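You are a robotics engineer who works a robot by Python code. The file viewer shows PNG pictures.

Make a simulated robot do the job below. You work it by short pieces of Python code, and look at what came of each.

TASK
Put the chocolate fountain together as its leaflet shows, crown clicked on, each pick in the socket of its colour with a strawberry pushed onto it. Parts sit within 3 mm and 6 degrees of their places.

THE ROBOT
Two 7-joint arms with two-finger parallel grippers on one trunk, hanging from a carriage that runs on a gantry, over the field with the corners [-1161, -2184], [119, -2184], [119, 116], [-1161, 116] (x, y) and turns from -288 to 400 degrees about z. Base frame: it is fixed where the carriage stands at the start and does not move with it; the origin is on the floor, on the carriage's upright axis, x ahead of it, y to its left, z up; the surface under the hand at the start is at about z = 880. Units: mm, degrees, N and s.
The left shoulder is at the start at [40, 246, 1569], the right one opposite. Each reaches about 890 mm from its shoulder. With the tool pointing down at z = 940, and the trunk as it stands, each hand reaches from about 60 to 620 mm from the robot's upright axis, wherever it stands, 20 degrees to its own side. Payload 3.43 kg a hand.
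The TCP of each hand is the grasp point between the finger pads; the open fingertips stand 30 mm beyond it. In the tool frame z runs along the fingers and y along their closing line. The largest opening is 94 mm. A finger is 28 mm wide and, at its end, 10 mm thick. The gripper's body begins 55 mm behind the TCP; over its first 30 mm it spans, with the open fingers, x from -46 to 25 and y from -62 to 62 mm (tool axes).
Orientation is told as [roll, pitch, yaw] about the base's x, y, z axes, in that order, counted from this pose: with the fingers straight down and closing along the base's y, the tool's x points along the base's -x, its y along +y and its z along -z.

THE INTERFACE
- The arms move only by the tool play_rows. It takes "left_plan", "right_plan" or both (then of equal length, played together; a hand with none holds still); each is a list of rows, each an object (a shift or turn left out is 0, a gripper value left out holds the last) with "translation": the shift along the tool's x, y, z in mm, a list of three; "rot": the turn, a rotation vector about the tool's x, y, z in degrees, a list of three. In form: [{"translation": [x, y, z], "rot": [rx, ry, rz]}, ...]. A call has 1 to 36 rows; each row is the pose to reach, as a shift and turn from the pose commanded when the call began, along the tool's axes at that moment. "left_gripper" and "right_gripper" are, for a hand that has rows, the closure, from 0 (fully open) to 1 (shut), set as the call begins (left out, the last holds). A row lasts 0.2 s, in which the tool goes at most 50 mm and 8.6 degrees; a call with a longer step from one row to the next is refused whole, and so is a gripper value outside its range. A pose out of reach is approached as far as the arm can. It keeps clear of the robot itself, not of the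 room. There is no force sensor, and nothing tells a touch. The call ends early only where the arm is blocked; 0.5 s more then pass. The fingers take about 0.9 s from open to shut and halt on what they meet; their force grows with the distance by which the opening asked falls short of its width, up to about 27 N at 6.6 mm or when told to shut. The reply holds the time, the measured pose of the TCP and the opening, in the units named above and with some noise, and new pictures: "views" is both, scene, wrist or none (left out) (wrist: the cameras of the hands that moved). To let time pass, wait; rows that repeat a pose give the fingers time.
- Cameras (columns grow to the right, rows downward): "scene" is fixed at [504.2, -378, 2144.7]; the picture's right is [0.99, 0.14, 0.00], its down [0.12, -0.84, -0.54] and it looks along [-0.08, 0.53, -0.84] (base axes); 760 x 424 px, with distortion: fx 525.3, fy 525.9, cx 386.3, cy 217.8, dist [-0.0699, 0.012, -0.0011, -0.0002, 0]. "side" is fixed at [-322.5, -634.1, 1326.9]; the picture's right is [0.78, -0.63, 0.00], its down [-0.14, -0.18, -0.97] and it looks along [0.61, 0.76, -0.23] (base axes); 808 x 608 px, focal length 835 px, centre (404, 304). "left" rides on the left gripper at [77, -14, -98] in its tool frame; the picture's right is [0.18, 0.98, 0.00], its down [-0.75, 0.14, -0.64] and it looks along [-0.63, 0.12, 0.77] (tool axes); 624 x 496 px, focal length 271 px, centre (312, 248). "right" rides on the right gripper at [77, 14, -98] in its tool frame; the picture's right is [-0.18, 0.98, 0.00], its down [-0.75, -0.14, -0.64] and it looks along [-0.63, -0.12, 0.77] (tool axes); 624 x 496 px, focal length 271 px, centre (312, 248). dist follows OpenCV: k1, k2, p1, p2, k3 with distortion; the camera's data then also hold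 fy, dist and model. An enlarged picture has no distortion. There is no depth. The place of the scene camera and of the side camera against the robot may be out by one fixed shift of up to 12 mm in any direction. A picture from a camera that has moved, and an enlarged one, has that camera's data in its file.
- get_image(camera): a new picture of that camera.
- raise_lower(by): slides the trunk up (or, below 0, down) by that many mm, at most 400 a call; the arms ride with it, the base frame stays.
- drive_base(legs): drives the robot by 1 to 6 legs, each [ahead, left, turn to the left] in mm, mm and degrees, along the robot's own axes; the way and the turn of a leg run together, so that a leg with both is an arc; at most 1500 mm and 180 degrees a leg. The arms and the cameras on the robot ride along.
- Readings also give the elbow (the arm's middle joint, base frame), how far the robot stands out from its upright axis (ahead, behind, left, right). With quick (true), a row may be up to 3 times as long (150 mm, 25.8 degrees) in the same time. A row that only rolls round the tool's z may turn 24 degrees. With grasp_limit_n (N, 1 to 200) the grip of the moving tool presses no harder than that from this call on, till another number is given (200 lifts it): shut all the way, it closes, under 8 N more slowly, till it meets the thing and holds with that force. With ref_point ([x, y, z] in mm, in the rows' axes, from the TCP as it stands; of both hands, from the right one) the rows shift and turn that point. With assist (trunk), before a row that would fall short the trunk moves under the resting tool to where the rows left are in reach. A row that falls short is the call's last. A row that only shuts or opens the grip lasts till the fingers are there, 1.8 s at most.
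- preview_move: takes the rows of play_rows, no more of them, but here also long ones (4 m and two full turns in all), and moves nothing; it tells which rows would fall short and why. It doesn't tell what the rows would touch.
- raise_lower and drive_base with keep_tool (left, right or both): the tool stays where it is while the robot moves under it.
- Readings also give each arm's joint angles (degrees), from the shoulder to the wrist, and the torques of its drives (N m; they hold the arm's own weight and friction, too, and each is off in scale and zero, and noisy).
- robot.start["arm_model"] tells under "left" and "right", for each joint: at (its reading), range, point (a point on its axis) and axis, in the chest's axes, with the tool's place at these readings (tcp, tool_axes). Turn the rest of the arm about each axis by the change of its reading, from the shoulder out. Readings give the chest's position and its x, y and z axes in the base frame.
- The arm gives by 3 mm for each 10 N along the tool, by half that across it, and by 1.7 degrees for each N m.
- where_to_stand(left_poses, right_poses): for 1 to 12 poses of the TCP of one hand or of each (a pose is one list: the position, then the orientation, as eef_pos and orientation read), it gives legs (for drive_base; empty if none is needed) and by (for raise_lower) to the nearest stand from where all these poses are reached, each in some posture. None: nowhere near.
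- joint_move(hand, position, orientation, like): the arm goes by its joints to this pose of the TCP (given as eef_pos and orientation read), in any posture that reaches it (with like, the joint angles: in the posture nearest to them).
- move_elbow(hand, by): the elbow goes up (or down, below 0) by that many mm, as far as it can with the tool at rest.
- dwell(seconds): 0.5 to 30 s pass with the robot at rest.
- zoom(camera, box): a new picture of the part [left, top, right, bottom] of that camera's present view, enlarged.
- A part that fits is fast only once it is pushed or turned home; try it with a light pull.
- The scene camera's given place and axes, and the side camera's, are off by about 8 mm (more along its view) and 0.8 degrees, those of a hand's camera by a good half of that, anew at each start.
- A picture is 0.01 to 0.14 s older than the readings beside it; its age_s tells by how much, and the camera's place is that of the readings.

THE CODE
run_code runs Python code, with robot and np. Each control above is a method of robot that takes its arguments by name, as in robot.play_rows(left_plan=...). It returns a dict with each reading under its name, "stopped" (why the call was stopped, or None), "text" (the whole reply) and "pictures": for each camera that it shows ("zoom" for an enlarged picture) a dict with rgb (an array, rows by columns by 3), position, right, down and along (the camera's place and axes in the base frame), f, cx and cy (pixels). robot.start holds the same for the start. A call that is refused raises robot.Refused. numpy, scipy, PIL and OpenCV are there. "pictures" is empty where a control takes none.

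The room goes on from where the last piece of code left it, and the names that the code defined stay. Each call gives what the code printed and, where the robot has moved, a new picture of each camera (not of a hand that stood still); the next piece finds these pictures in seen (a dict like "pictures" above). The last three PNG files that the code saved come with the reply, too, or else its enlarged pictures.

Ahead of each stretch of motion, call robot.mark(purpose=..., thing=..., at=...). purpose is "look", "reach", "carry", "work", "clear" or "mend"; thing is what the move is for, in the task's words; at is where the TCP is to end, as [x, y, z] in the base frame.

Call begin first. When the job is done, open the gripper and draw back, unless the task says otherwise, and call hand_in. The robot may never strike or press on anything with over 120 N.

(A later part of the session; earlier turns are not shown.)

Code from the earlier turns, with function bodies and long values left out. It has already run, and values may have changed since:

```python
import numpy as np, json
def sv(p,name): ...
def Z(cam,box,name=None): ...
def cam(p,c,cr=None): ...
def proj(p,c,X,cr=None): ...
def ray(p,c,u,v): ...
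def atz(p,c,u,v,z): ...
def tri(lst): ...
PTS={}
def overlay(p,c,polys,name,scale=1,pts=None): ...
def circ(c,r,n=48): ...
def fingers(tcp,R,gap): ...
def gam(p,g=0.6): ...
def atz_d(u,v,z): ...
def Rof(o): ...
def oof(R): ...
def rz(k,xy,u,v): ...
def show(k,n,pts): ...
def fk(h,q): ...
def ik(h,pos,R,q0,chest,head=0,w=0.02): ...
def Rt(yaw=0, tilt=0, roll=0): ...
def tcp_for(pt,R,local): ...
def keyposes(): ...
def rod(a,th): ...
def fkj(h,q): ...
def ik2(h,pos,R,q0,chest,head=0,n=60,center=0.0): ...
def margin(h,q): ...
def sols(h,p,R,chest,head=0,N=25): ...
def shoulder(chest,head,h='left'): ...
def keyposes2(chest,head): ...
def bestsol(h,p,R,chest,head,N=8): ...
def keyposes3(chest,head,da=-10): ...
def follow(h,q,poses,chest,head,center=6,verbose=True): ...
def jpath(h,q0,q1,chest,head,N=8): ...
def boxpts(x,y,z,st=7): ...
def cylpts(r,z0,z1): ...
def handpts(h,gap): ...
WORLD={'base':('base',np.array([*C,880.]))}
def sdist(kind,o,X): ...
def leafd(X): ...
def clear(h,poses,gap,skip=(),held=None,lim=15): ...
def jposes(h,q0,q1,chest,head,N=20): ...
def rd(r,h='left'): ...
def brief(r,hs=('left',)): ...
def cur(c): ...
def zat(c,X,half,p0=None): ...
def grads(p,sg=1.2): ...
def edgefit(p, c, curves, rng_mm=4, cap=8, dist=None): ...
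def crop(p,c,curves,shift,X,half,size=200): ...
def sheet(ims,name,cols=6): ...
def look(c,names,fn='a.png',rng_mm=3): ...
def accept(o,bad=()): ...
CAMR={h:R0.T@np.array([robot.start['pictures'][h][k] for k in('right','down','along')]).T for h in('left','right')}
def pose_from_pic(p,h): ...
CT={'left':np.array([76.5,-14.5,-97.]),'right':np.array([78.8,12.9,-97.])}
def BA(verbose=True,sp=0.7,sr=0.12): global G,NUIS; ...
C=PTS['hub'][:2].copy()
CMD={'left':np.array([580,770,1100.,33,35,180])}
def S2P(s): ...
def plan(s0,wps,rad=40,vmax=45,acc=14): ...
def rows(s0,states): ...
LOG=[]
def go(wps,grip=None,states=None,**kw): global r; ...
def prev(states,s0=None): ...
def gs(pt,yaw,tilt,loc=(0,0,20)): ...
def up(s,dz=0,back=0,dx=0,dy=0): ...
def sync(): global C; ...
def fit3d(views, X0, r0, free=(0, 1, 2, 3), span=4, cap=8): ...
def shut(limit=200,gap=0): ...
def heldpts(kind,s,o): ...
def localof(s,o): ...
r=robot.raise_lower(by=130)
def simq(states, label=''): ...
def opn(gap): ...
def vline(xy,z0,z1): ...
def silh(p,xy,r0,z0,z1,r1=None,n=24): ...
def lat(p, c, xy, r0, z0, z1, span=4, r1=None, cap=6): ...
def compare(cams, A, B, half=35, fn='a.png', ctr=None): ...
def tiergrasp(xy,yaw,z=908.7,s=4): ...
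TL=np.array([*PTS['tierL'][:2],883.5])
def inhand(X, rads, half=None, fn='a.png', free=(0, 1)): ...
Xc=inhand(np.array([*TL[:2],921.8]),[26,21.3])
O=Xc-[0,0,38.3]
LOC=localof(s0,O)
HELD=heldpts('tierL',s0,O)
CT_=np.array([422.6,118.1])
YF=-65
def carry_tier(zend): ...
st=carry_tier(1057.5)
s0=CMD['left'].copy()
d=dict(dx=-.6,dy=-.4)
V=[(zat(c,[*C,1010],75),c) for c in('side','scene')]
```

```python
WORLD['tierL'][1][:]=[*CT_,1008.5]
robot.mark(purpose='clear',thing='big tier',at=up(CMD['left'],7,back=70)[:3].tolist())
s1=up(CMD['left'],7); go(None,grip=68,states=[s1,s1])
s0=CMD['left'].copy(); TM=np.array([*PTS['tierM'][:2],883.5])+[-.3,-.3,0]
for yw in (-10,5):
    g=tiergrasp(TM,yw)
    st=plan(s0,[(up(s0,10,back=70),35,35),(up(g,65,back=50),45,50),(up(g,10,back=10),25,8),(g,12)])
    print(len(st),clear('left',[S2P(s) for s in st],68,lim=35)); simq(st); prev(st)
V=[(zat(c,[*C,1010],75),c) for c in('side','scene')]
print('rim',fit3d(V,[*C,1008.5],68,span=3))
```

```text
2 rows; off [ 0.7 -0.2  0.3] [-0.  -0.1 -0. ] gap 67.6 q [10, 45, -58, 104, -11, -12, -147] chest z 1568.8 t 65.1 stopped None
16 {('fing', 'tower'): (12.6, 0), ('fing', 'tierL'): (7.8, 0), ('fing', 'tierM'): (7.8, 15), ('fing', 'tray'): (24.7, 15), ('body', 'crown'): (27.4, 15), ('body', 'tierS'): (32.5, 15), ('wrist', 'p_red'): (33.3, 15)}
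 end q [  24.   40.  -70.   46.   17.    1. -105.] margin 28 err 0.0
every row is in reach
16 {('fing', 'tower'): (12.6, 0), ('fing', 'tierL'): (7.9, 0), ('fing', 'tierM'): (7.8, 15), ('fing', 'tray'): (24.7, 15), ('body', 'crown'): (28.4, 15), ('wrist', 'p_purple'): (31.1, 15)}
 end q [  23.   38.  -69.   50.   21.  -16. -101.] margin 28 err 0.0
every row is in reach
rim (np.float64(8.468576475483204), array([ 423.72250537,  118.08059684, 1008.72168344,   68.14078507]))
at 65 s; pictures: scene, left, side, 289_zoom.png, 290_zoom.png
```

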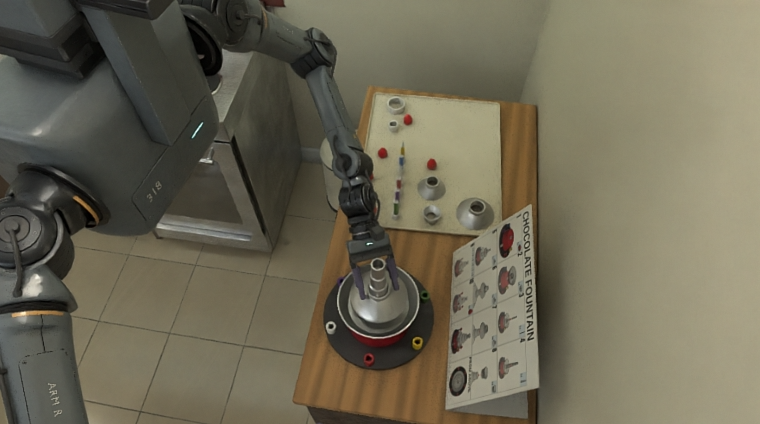

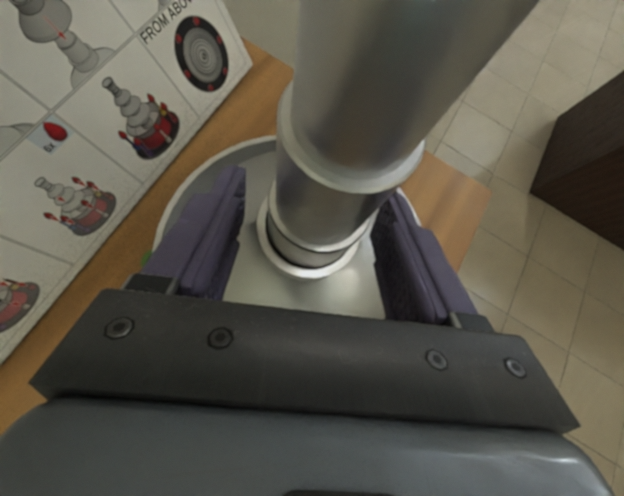

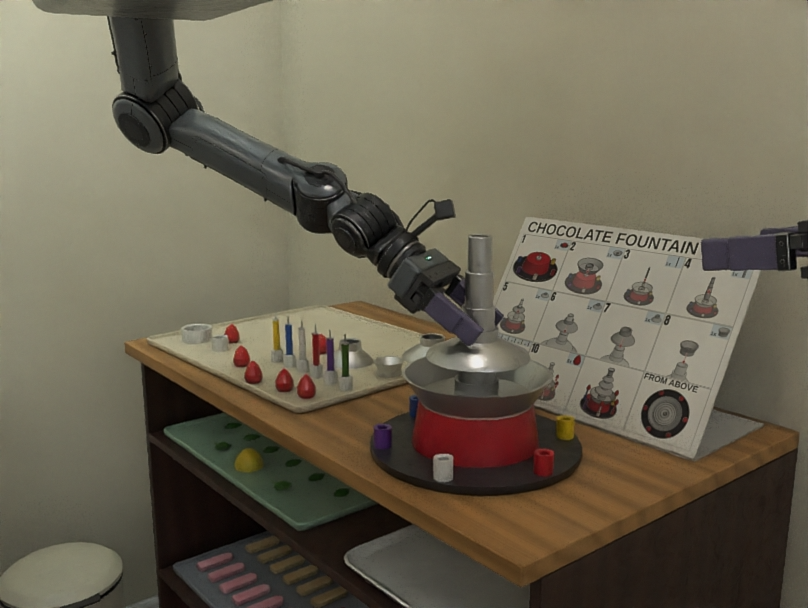

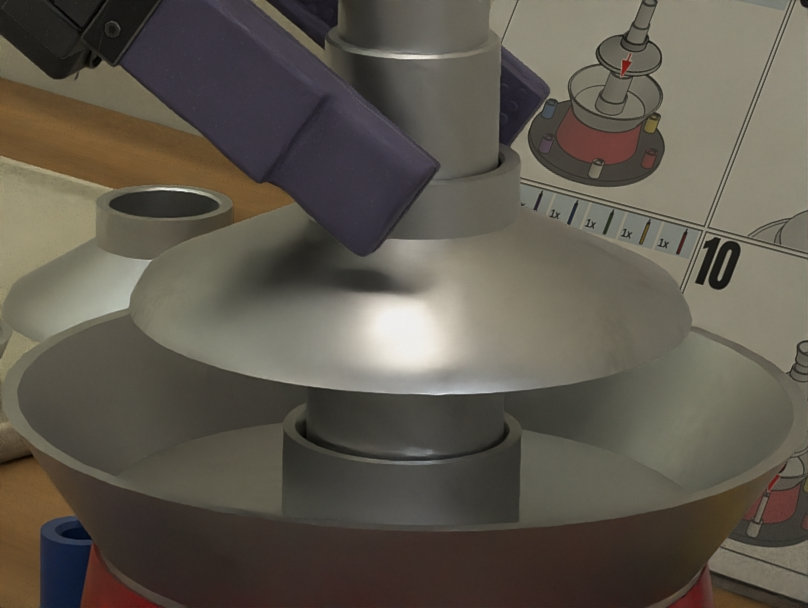

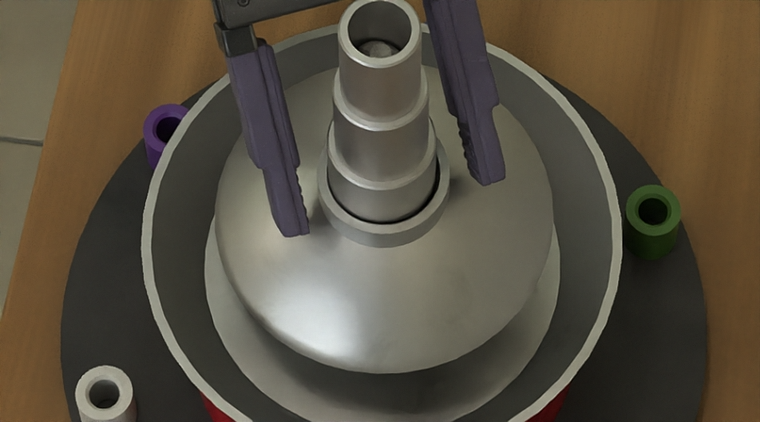

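```python
g=tiergrasp(TM,-5)
st=plan(s0,[(up(s0,10,back=70),35,35),(up(g,65,back=50),45,50),(up(g,10,back=10),25,8),(g,12)])
print(clear('left',[S2P(s) for s in st],68,lim=25))
robot.mark(purpose='reach',thing='middle tier',at=g[:3].tolist())
go(None,states=st)
Xc=inhand(np.array([*TM[:2],921.8]),[23,18.4])
p=zat('left',[*TM[:2],915],35)
print('bore bottom',fit3d([(p,'left')],[*Xc[:2],900],18.5,free=(0,1,2),span=3))
pS=zat('scene',[*PTS['tierS'][:2],915],30); print('S bore',fit3d([(pS,'scene')],[*PTS['tierS'][:2],900],15.5,free=(2,),span=6))
```

```text
{('fing', 'tower'): (12.6, 0), ('fing', 'tierL'): (8.0, 0), ('fing', 'tierM'): (7.8, 14), ('fing', 'tray'): (24.7, 14)}
15 rows; off [-0.3  0.1 -1.1] [ 0.1  0.2 -0.1] gap 67.6 q [16, 36, -46, 49, 11, -2, -121] chest z 1568.9 t 68.5 stopped None
fit [646.1 464.7 921.8  23. ] 2.6 from commanded pose [646.6 465.  920.9] minus model [ 1.  -0.6 -0.9]
bore bottom (np.float64(4.334391475122872), array([644.4363601 , 465.99037714, 907.55046434,  18.5       ]))
S bore (np.float64(4.561873002988632), array([512.18867946, 534.79680037, 900.42645893,  15.5       ]))
at 69 s; pictures: scene, left, side, a.png
```

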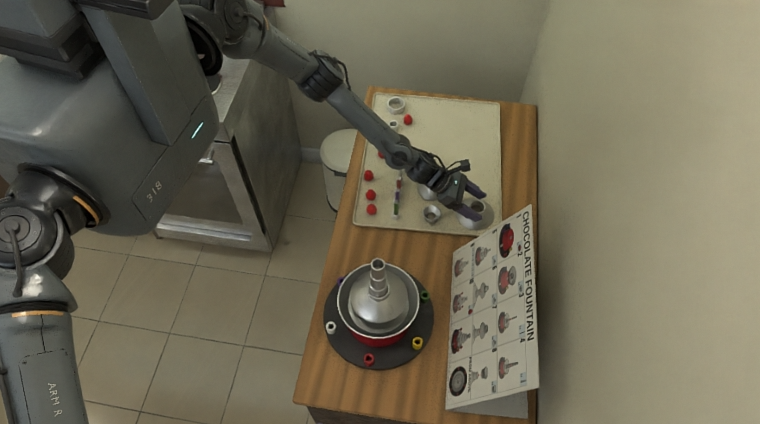

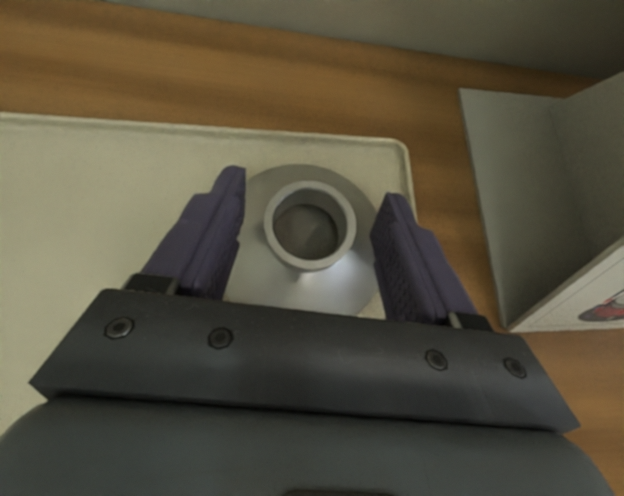

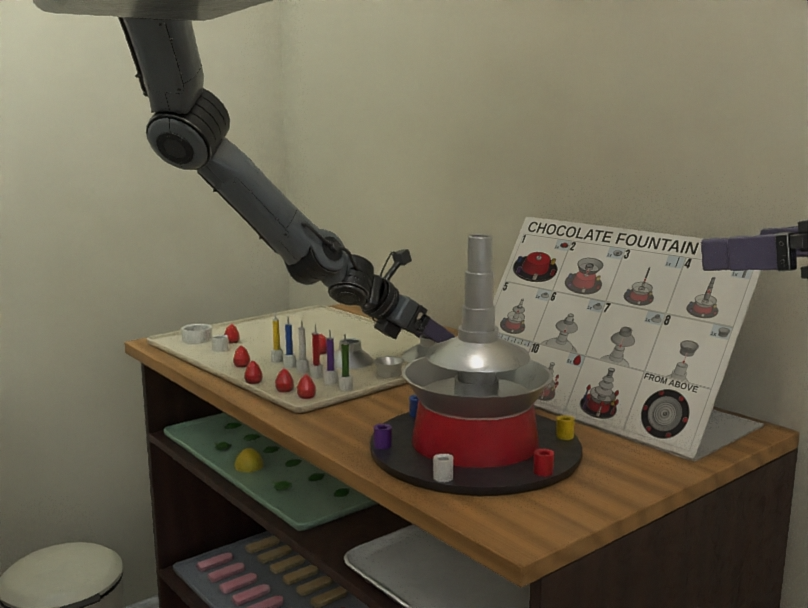

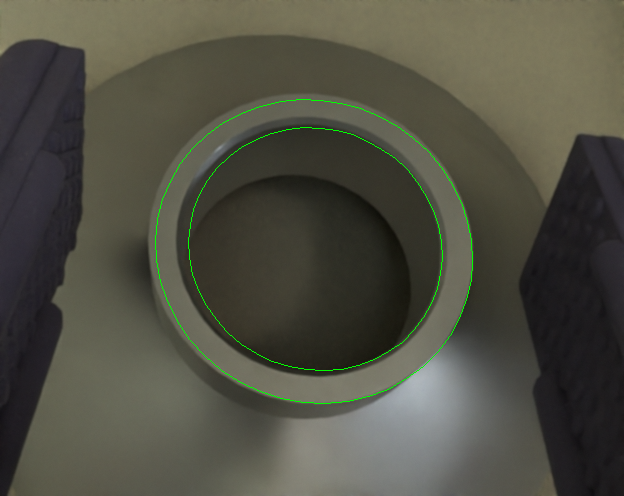

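```python
shut()
Xc=inhand(np.array([*TM[:2],921.8]),[23.4,18.6],fn='b.png',free=(0,1,3))
s0=CMD['left'].copy(); O=Xc-[0,0,38.3]; LOC=localof(s0,O); HELD=heldpts('tierM',s0,O)
CT_=np.array([422.3,117.7])
def carry_tier(zend,via=[520,300,1150]):
    return plan(s0,[(up(s0,20),18,0),(up(s0,110),40,60),(gs(via,-40,55,LOC),45,80),(gs([*(CT_+[22,45]),1192],YF+3,55,LOC),45,25),(gs([*CT_,1192],YF,55,LOC),30,16),(gs([*CT_,1150],YF,55,LOC),18,0),(gs([*CT_,zend],YF,55,LOC),22)])
st=carry_tier(1110)
cl=clear('left',[S2P(s) for s in st[:-5]],47,skip=['tierM'],held=HELD,lim=60); print(len(st),cl); simq(st)
t=robot.preview_move(left_plan=rows(s0,st))['text']; print(t)
if t.startswith('every') and min(v[0] for v in cl.values())>10 and 43<r['left_finger_gap']<49:
    robot.mark(purpose='carry',thing='middle tier',at=gs([*CT_,1059],YF,55,LOC)[:3].tolist())
    go(None,states=st)
    x=compare(['side','right'],(CT_,23.3,1135,1146),(CT_,14.8,1152,1164),half=42,ctr=[*CT_,1145])
    sv(zat('left',[*CT_,1148],36),'c.png')
```

```text
1 rows; off [-0.7  0.5  0.3] [ 0.   0.  -0.1] gap 44.7 q [16, 36, -46, 49, 11, -1, -121] chest z 1568.9 t 69.8 stopped None
fit [646.4 465.7 921.8  23.4] 4.4 from commanded pose [646.2 465.4 919.7] minus model [ 0.6 -0.2 -2.1]
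19 {('fing', 'tray'): (40.1, 0), ('body', 'tierS'): (45.9, 0), ('body', 'crown'): (40.9, 0), ('wrist', 'p_green'): (58.3, 0), ('wrist', 'p_purple'): (45.5, 0), ('wrist', 'p_red'): (45.9, 0), ('held', 'tray'): (12.7, 0), ('held', 'tierS'): (55.7, 0), ('held', 'crown'): (48.6, 1), ('held', 'leaf'): (54.6, 5), ('held', 'tower'): (23.1, 12), ('fing', 'tower'): (52.4, 12)}
 end q [  25.   57.  -68.  121.  -12.  -21. -131.] margin 13 err 0.0
every row is in reach
19 rows; off [-0.4 -0.1  0.8] [-0.2 -0.   0.1] gap 44.7 q [12, 52, -52, 120, -20, -21, -136] chest z 1568.9 t 74.6 stopped None
side: held 0.4 (r 22.8, s 2.8) target 0.0 (r 15.3, s 1.9) dir [ 0.71 -0.7 ]
right: held 2.0 (r 22.8, s 4.9) target 1.7 (r 15.1, s 9.4) dir [1.   0.05]
offset [ 0.31 -0.25] res [0. 0.]
at 75 s; pictures: scene, left, side, b.png, a.png, c.png
```

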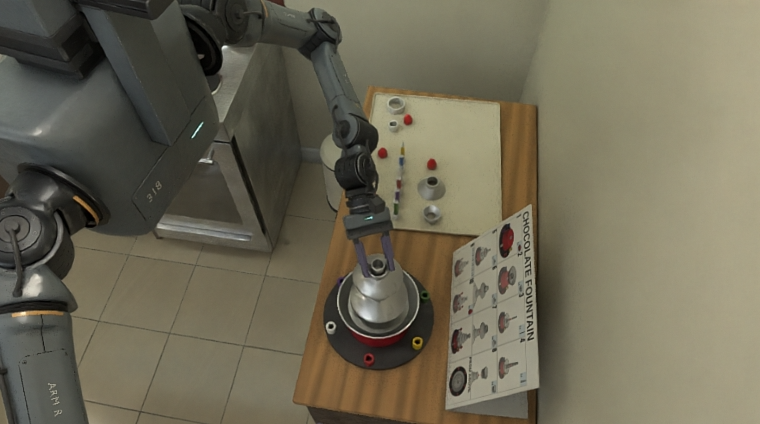

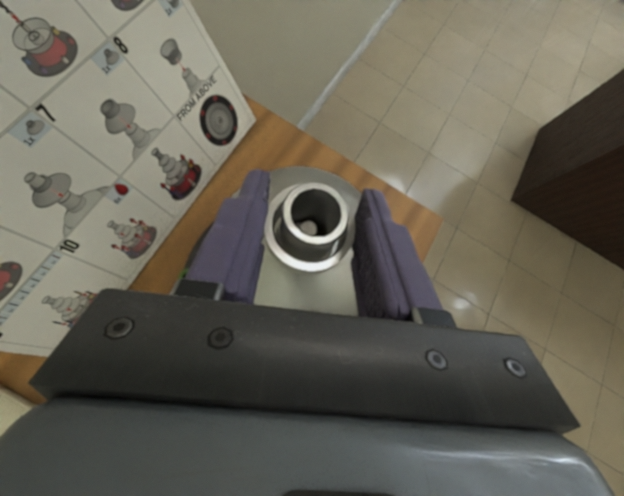

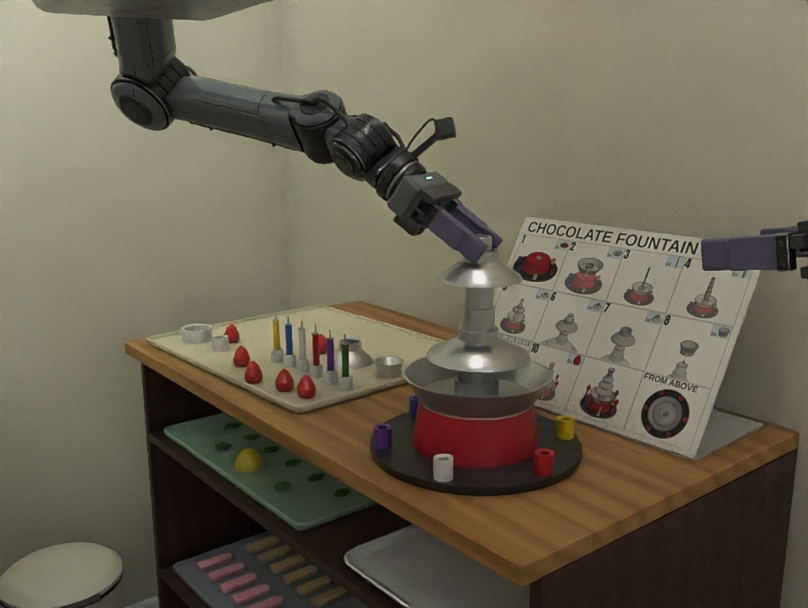

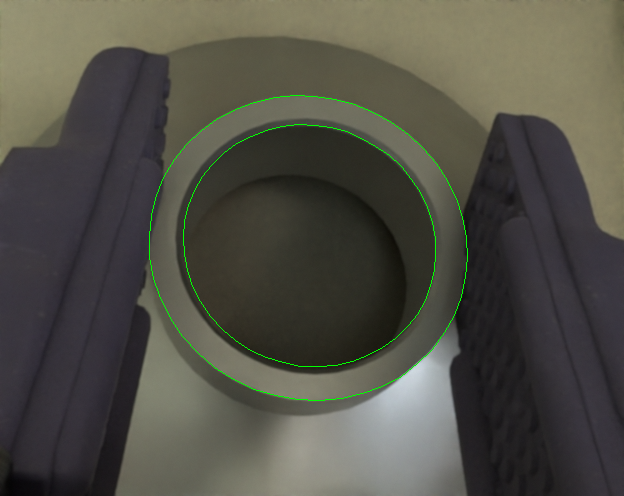

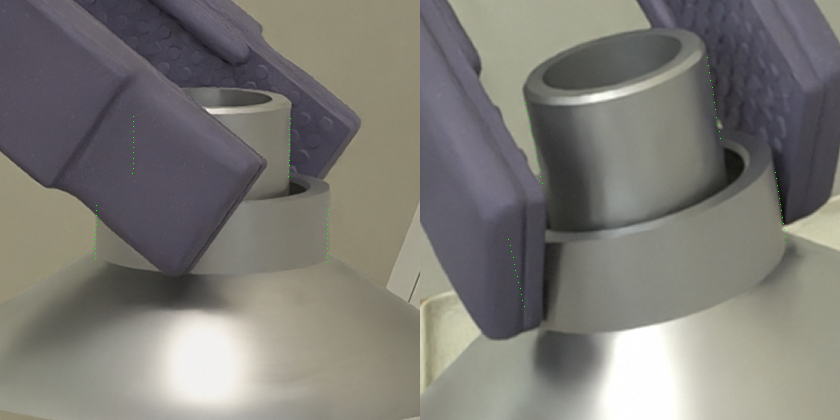

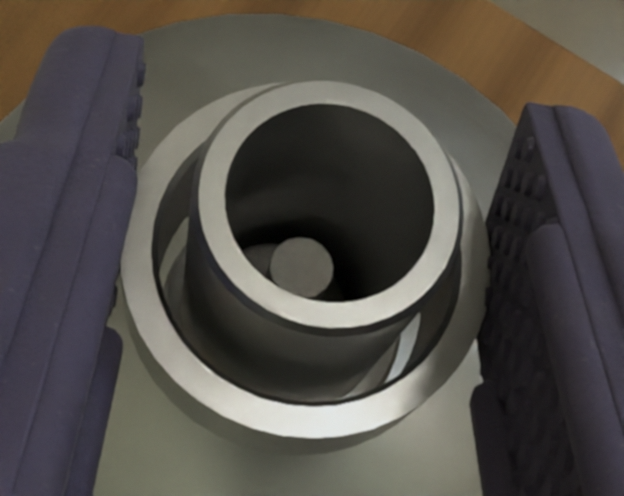

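```python
s0=CMD['left'].copy(); d=dict(dx=-.3,dy=.1)
go([(up(s0,-4,**d),6,2),(up(s0,-12,**d),7,0),(up(s0,-45,**d),14,0),(up(s0,-53.5,**d),7)])
print(r['left_joint torques'],LOG[-2][1]['left_joint torques'])
V=[(zat(c,[*C,1065],65),c) for c in('side','scene')]
print('rim',fit3d(V,[*C,1059],55,span=4))
sheet([crop(zat(c,[*C,1075],75),c,[],np.zeros(2),[*C,1075],75,600) for c in('side','right')],'a.png',3)
```

```text
6 rows; off [ 0.2 -0.2  1.5] [-0.2 -0.   0.1] gap 44.7 q [10, 49, -54, 112, -15, -17, -142] chest z 1568.9 t 76.3 stopped None
[9.68, 5.47, 4.93, 5.83, 1.05, 0.82, 0.21] [10.12, 7.08, 6.16, 5.99, 1.3, 0.94, 0.23]
rim (np.float64(6.745968350908906), array([ 422.48323263,  118.18233484, 1058.91016455,   55.05577872]))
at 76 s; pictures: scene, left, side, a.png
```

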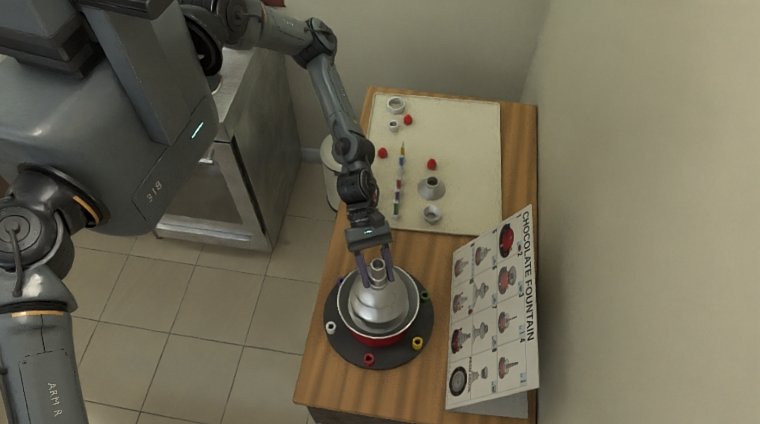

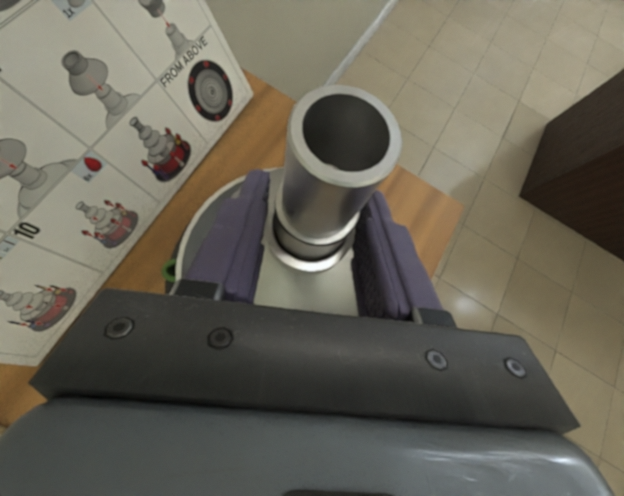

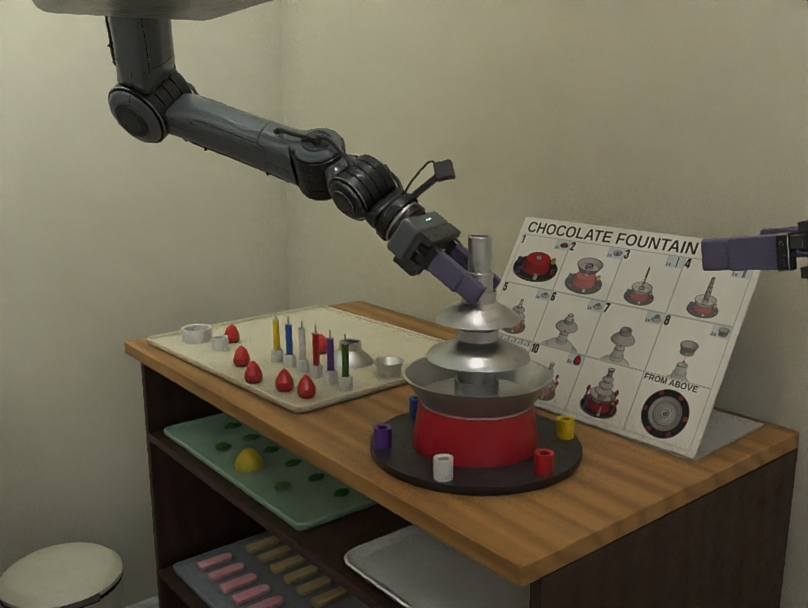

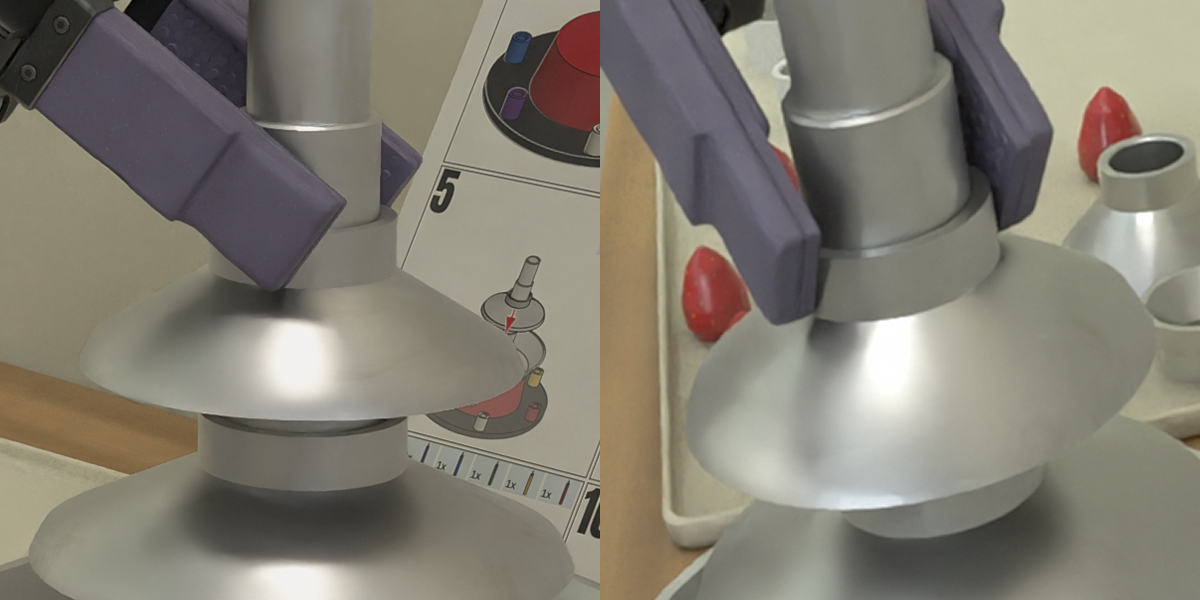

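```python
WORLD['tierM'][1][:]=[*CT_,1059]
robot.mark(purpose='clear',thing='middle tier',at=up(CMD['left'],10,back=70)[:3].tolist())
opn(62)
s0=CMD['left'].copy(); TS=np.array([*PTS['tierS'][:2],883.5])
for yw,tl in ((-30,20),(-10,20)):
    g=gs([*TS[:2],909.2],yw,tl,(0,0,30))
    st=plan(s0,[(up(s0,10,back=70),35,35),(up(g,90,back=30),45,50),(up(g,15),25,8),(g,12)])
    print(len(st),clear('left',[S2P(s) for s in st],62,lim=35)); simq(st); prev(st)
    LOC=localof(g,TS)
    st2=plan(g,[(up(g,110),40,60),(gs([490,300,1150],-45,tl,LOC),45,80),(gs([*CT_,1192],-65,tl,LOC),30,16),(gs([*CT_,1105],-65,tl,LOC),22)])
    simq(st+st2); prev(st+st2)
```

```text
1 rows; off [ 0.2 -0.4  1.7] [ 0.2  0.  -0. ] gap 61.6 q [10, 49, -54, 113, -16, -18, -142] chest z 1568.9 t 77.0 stopped None
17 {('fing', 'tower'): (12.6, 0), ('fing', 'tierM'): (8.6, 0), ('fing', 'tierS'): (8.2, 16), ('body', 'p_white'): (17.8, 16), ('fing', 'tray'): (20.4, 16), ('fing', 'sb6'): (25.8, 16), ('body', 'p_red'): (24.2, 16), ('body', 'p_blue'): (30.5, 16), ('fing', 'crown'): (34.8, 16), ('fing', 'p_red'): (33.9, 16)}
 end q [  24.   60.  -68.   65.  -26.   -1. -117.] margin 20 err 0.0
every row is in reach
 end q [ 70.  39. -97. 116. -57. -28. -79.] margin 14 err 0.0
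every row is in reach
16 {('fing', 'tower'): (12.6, 0), ('fing', 'tierM'): (8.8, 0), ('fing', 'tierS'): (8.2, 15), ('fing', 'tray'): (20.4, 15), ('fing', 'sb6'): (20.8, 15), ('body', 'p_red'): (23.8, 15), ('body', 'p_white'): (19.7, 15), ('body', 'p_blue'): (27.5, 15), ('fing', 'crown'): (31.0, 15)}
 end q [  18.   59.  -60.   70.  -24.  -13. -100.] margin 19 err 0.0
every row is in reach
 end q [ 70.  39. -97. 116. -57. -28. -79.] margin 13 err 0.0
every row is in reach
at 77 s; pictures: scene, left, side
```

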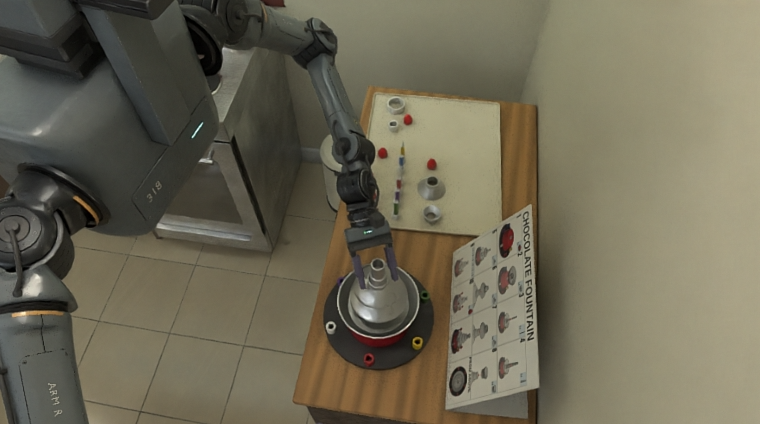

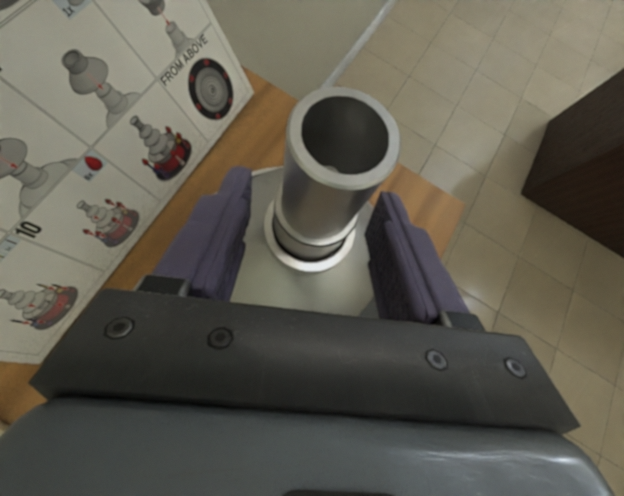

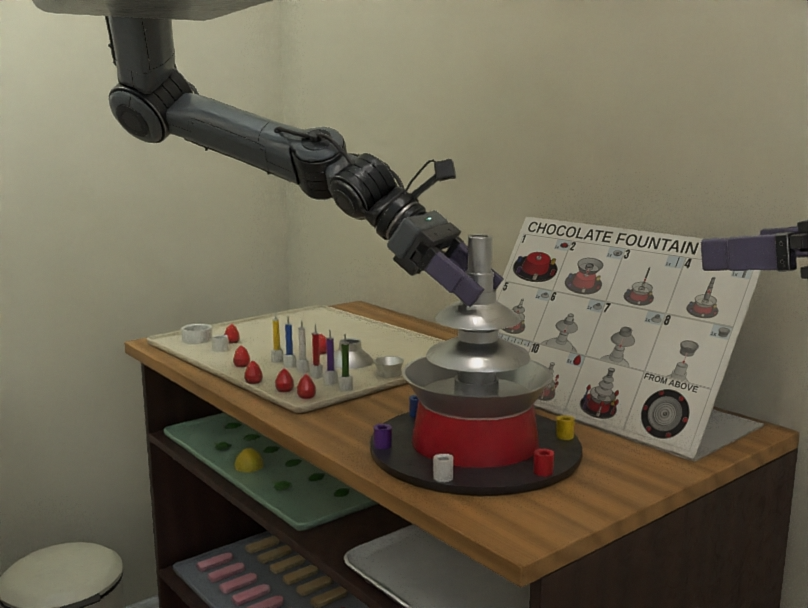

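```python
tl=15; g=gs([*TS[:2],909.2],-30,tl,(0,0,30))
st=plan(s0,[(up(s0,10,back=70),35,35),(up(g,100,back=20),45,50),(up(g,15),25,8),(g,12)])
print(len(st),clear('left',[S2P(s) for s in st],62,lim=30))
robot.mark(purpose='reach',thing='small tier',at=g[:3].tolist())
go(None,states=st)
Xc=inhand(np.array([*TS[:2],921.8]),[20.3,15.6],free=(0,1,3))
sv(zat('side',[*TS[:2],920],60),'b.png')
```

```text
17 {('fing', 'tower'): (12.6, 0), ('fing', 'tierM'): (8.6, 0), ('fing', 'tierS'): (8.8, 16), ('fing', 'sb6'): (26.0, 16), ('body', 'p_white'): (23.3, 16), ('fing', 'tray'): (21.6, 16), ('body', 'p_red'): (28.7, 16)}
17 rows; off [-0.5  0.4  1.7] [ 0.2 -0.1  0.1] gap 61.6 q [19, 56, -51, 63, -38, -9, -125] chest z 1568.9 t 81.0 stopped None
fit [511.7 535.5 921.8  20.4] 3.8 from commanded pose [511.3 534.4 920.2] minus model [-0.9 -0.4 -1.6]
at 81 s; pictures: scene, left, side, a.png, b.png
```

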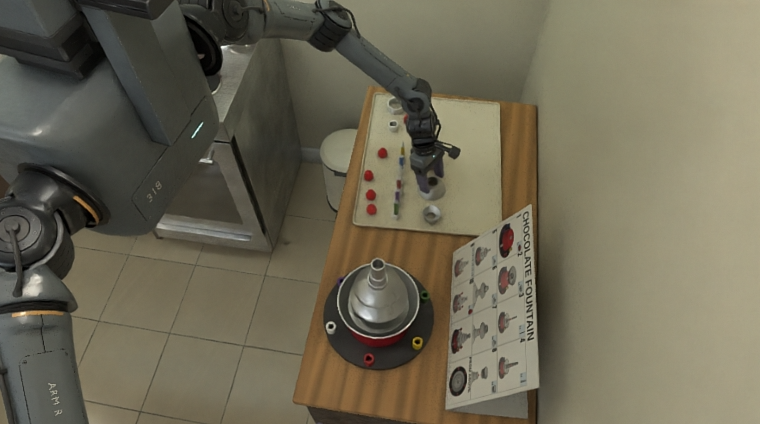

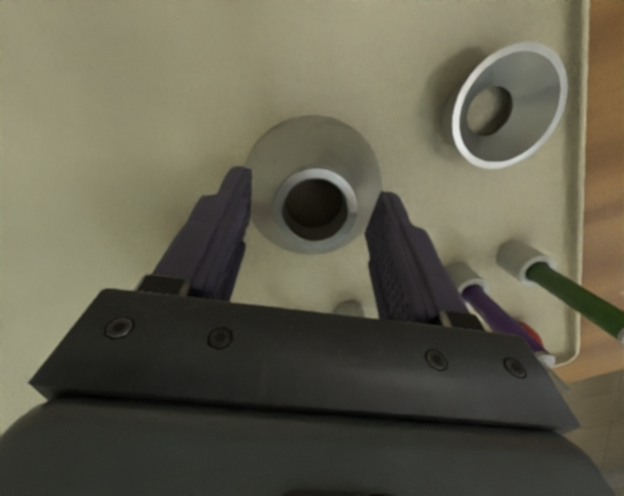

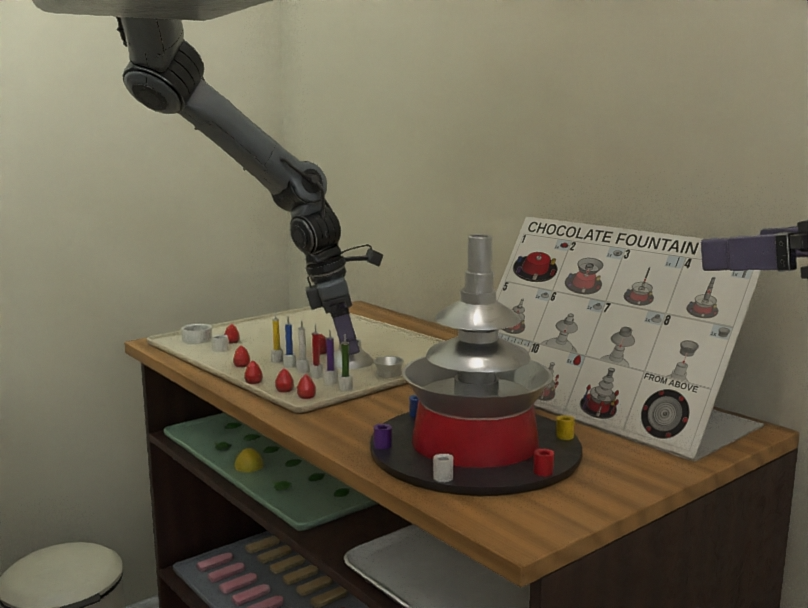

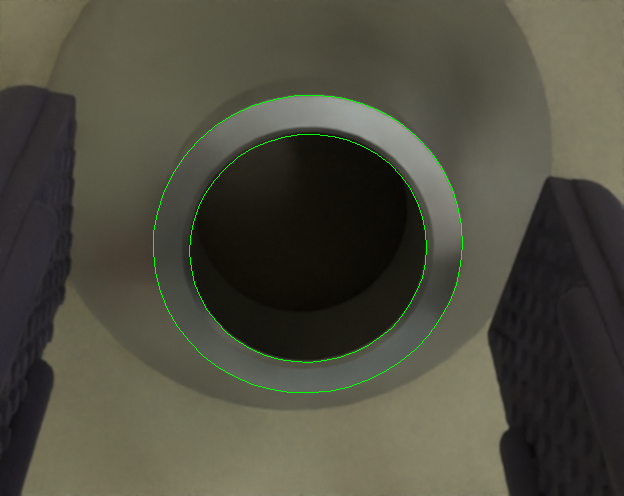

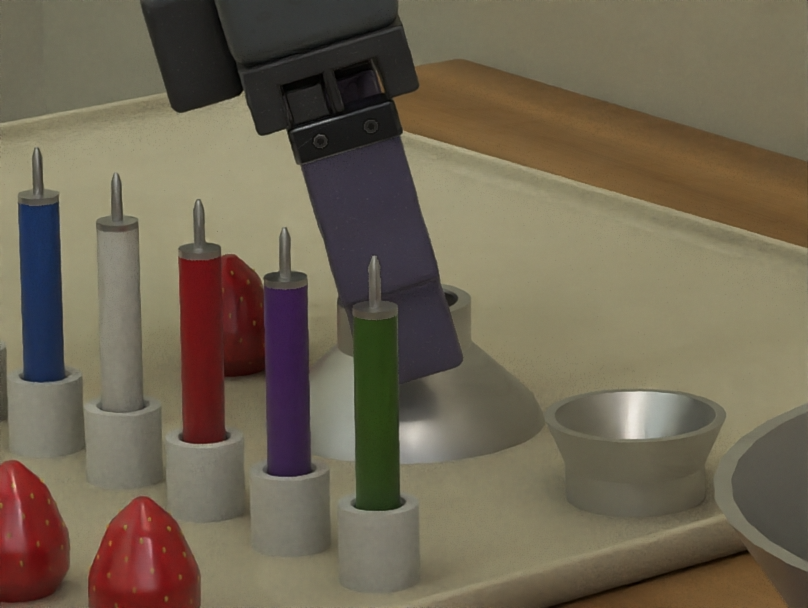

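```python
def cmdpic(p,s=None):
    t,R=S2P(CMD['left'] if s is None else s); q=dict(p); Rc=R@CAMR['left']
    q['position']=t+R@CT['left']; q['right'],q['down'],q['along']=Rc.T; return q
_cur=cur
def cur(c):
    p=_cur(c); return cmdpic(p) if c=='left' else p
_Z=Z
def Z(c,box,name=None):
    p=_Z(c,box,name); return cmdpic(p) if c=='left' else p
shut()
Xc=inhand(np.array([*TS[:2],921.8]),[20.3,15.6],fn='b.png',free=(0,1,3))
s0=CMD['left'].copy(); O=Xc-[0,0,38.3]; LOC=localof(s0,O); HELD=heldpts('tierS',s0,O)
CT_=np.array([422.3,117.8]); YF=-65
st=plan(s0,[(up(s0,20),18,0),(up(s0,130),40,60),(gs([490,300,1150],-48,tl,LOC),45,80),(gs([*(CT_+[18,48]),1190],YF+2,tl,LOC),45,25),(gs([*CT_,1190],YF,tl,LOC),30,16),(gs([*CT_,1155],YF,tl,LOC),18)])
cl=clear('left',[S2P(s) for s in st[:-3]],41,skip=['tierS'],held=HELD,lim=50); print(len(st),cl); simq(st)
t=robot.preview_move(left_plan=rows(s0,st))['text']; print(t)
if t.startswith('every') and min(v[0] for v in cl.values())>10 and 37<r['left_finger_gap']<43:
    robot.mark(purpose='carry',thing='small tier',at=gs([*CT_,1104.5],YF,tl,LOC)[:3].tolist())
    go(None,states=st)
    x=compare(['side','right'],(CT_,41,1156,1176,4,22.5),(CT_,14.8,1125,1140),half=50,ctr=[*CT_,1160])
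    sv(zat('left',[*CT_,1185],36),'c.png')
```

```text
1 rows; off [-0.4  0.4  1.9] [0.1 0.  0.1] gap 39.1 q [19, 56, -51, 63, -38, -9, -125] chest z 1568.9 t 82.4 stopped None
fit [512.2 534.9 921.8  20.1] 4.6 from commanded pose [512.2 534.9 921.8] minus model [ 0.   0.1 -0. ]
17 {('fing', 'tray'): (37.1, 0), ('fing', 'crown'): (46.2, 0), ('fing', 'p_red'): (48.3, 0), ('fing', 'sb6'): (37.5, 0), ('body', 'p_red'): (37.0, 0), ('body', 'p_white'): (30.3, 0), ('body', 'p_blue'): (43.7, 0), ('held', 'tray'): (15.1, 0), ('held', 'crown'): (34.1, 0), ('held', 'h_red'): (46.9, 0), ('held', 'p_white'): (48.4, 2), ('held', 'h_white'): (43.3, 0), ('held', 'sb6'): (21.7, 0), ('held', 'tower'): (22.7, 12), ('fing', 'tower'): (49.4, 13)}
 end q [  84.   35. -102.  119.  -64.  -19.  -66.] margin 9 err 0.0
every row is in reach
17 rows; off [-0.3 -0.2 -0.3] [ 0.3 -0.2  0.4] gap 39.1 q [80, 35, -97, 118, -69, -20, -66] chest z 1567.6 t 86.2 stopped None
side: held 4.0 (r 41.2, s 1.5) target 0.4 (r 15.1, s 4.4) dir [ 0.71 -0.7 ]
right: held 2.8 (r 41.5, s 2.1) target 1.6 (r 15.1, s 10.5) dir [1.   0.05]
offset [ 1.39 -3.72] res [0. 0.]
at 86 s; pictures: scene, left, side, b.png, a.png, c.png
```

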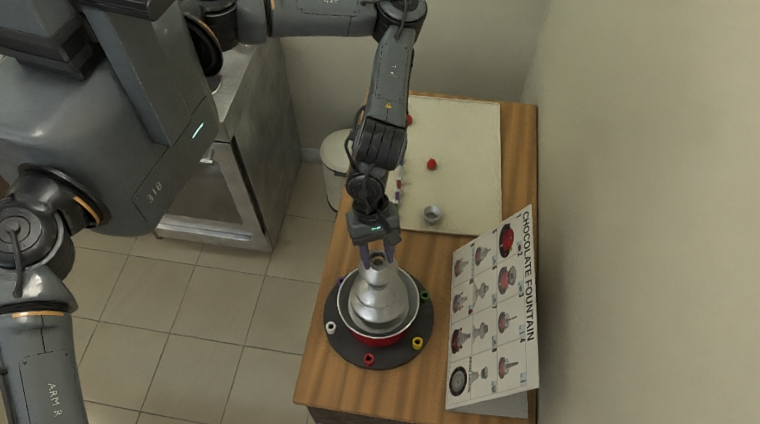

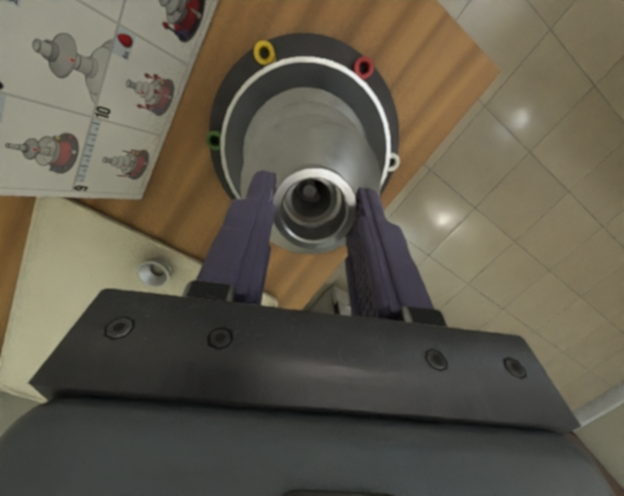

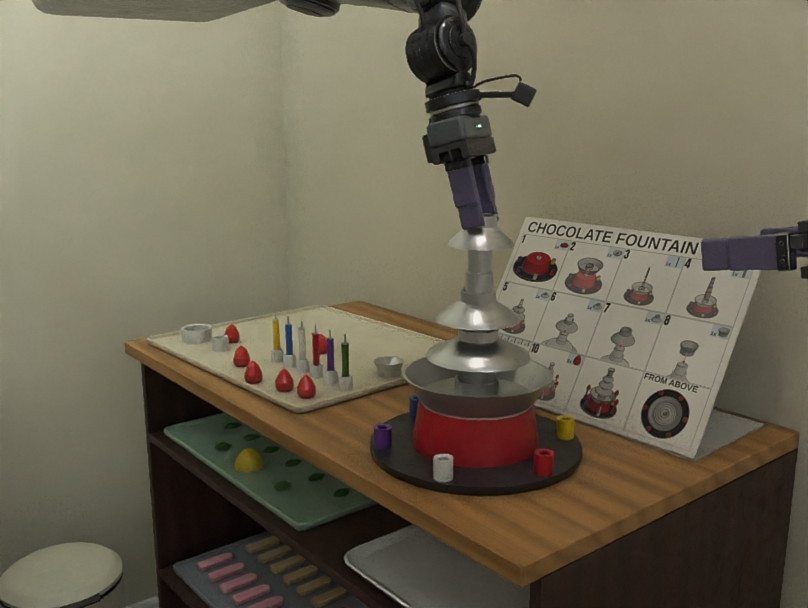

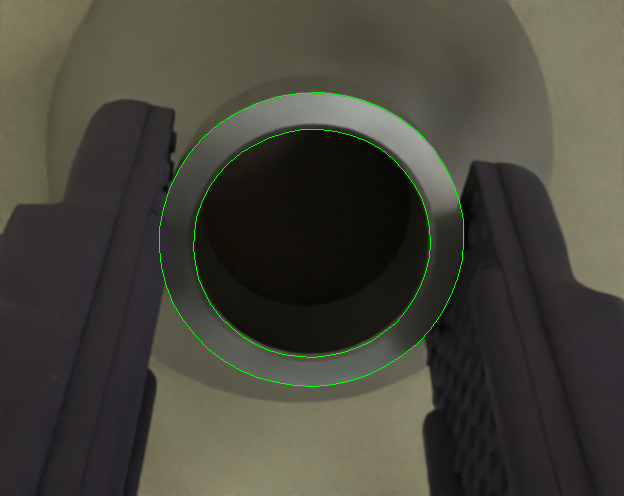

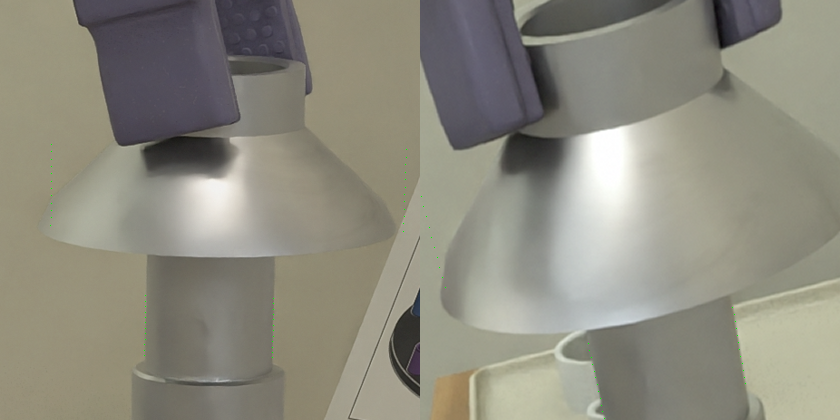

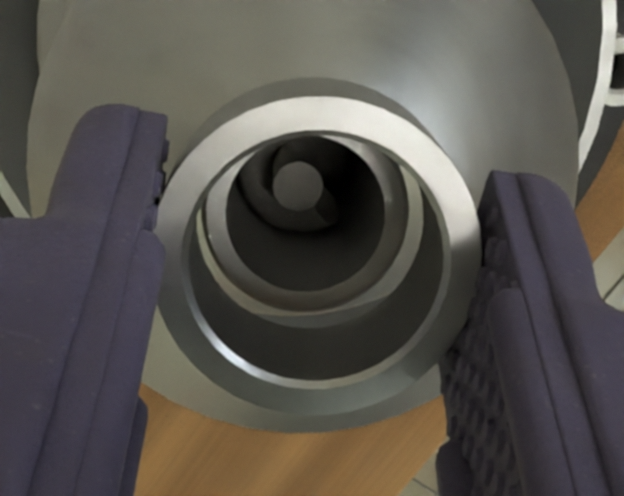

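```python
p=zat('left',[*CT_,1185],36)
a=fit3d([(p,'left')],[*CT_,1193.3],20.1,free=(0,1),span=3); b=fit3d([(p,'left')],[*CT_,1166.4],11.2,free=(0,1,3),span=3)
print(a,b,(a[1]-b[1])[:2].round(2))
overlay(p,'left',[circ(a[1][:3],a[1][3]),circ(b[1][:3],b[1][3]),circ([*b[1][:2],1165.4],15),circ([*a[1][:2],1172.3],15.6)],'a.png')
V=[(zat(c,[*C,1160],50),c) for c in('side','scene')]
print('rim',fit3d(V,[*C,1155],42,span=3))
for c in('side','right','scene'):
    p=zat(c,[*CT_,1165],55); print(c,lat(p,c,CT_,40,1157,1176,4,22.5)[::2],lat(p,c,CT_,15,1125,1140)[::2])
```

```text
(np.float64(5.410546668179444), array([ 422.32430095,  117.6881124 , 1193.3       ,   20.1       ])) (np.float64(7.133570279144149), array([ 421.9029334 ,  118.80781987, 1166.4       ,   11.38969191])) [ 0.42 -1.12]
rim (np.float64(5.797168706841422), array([ 423.79282698,  117.04446775, 1155.71819722,   42.13329316]))
side (np.float64(4.000000000000007), np.float64(1.5293988802310998)) (np.float64(0.5000000000000036), np.float64(4.446939042540732))
right (np.float64(2.800000000000006), np.float64(2.1927789179281203)) (np.float64(1.600000000000005), np.float64(9.687485385906896))
scene (np.float64(-1.9999999999999982), np.float64(1.5227702780865762)) (np.float64(-3.3999999999999995), np.float64(0.9037249172901259))
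at 86 s; pictures: a.png
```

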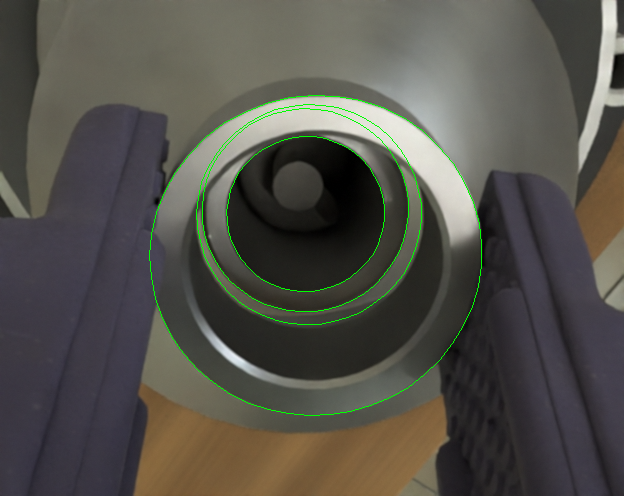

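```python
s0=CMD['left'].copy(); d=dict(dx=-.55,dy=1.05)
go([(up(s0,-3,**d),5,1.5),(up(s0,-12,**d),7,0),(up(s0,-44,**d),14,0),(up(s0,-52.3,**d),7)])
print(r['left_joint torques'],LOG[-2][1]['left_joint torques'])
V=[(zat(c,[*C,1110],55),c) for c in('side','scene')]
print('rim',fit3d(V,[*C,1104.5],42,span=4))
sheet([crop(zat(c,[*C,1120],75),c,[],np.zeros(2),[*C,1120],75,600) for c in('side','right')],'a.png',3)
CR=np.array([*PTS['crown'][:2],883.5])
sheet([crop(zat(c,CR+[0,0,12],32),c,[],np.zeros(2),CR+[0,0,12],32,420) for c in('side','right','scene')],'b.png',3)
```

```text
6 rows; off [0.1 0.3 1.9] [ 0.  -0.1 -0.1] gap 39.1 q [74, 35, -100, 113, -62, -25, -74] chest z 1567.6 t 87.7 stopped None
[16.43, 0.28, 6.77, 1.33, 0.61, 0.21, 0.29] [17.34, 1.09, 8.59, 0.51, 0.64, 0.02, 0.16]
rim (np.float64(5.813069682106976), array([ 423.47306948,  118.40063236, 1104.13192848,   42.13952036]))
at 88 s; pictures: scene, left, side, a.png, b.png
```

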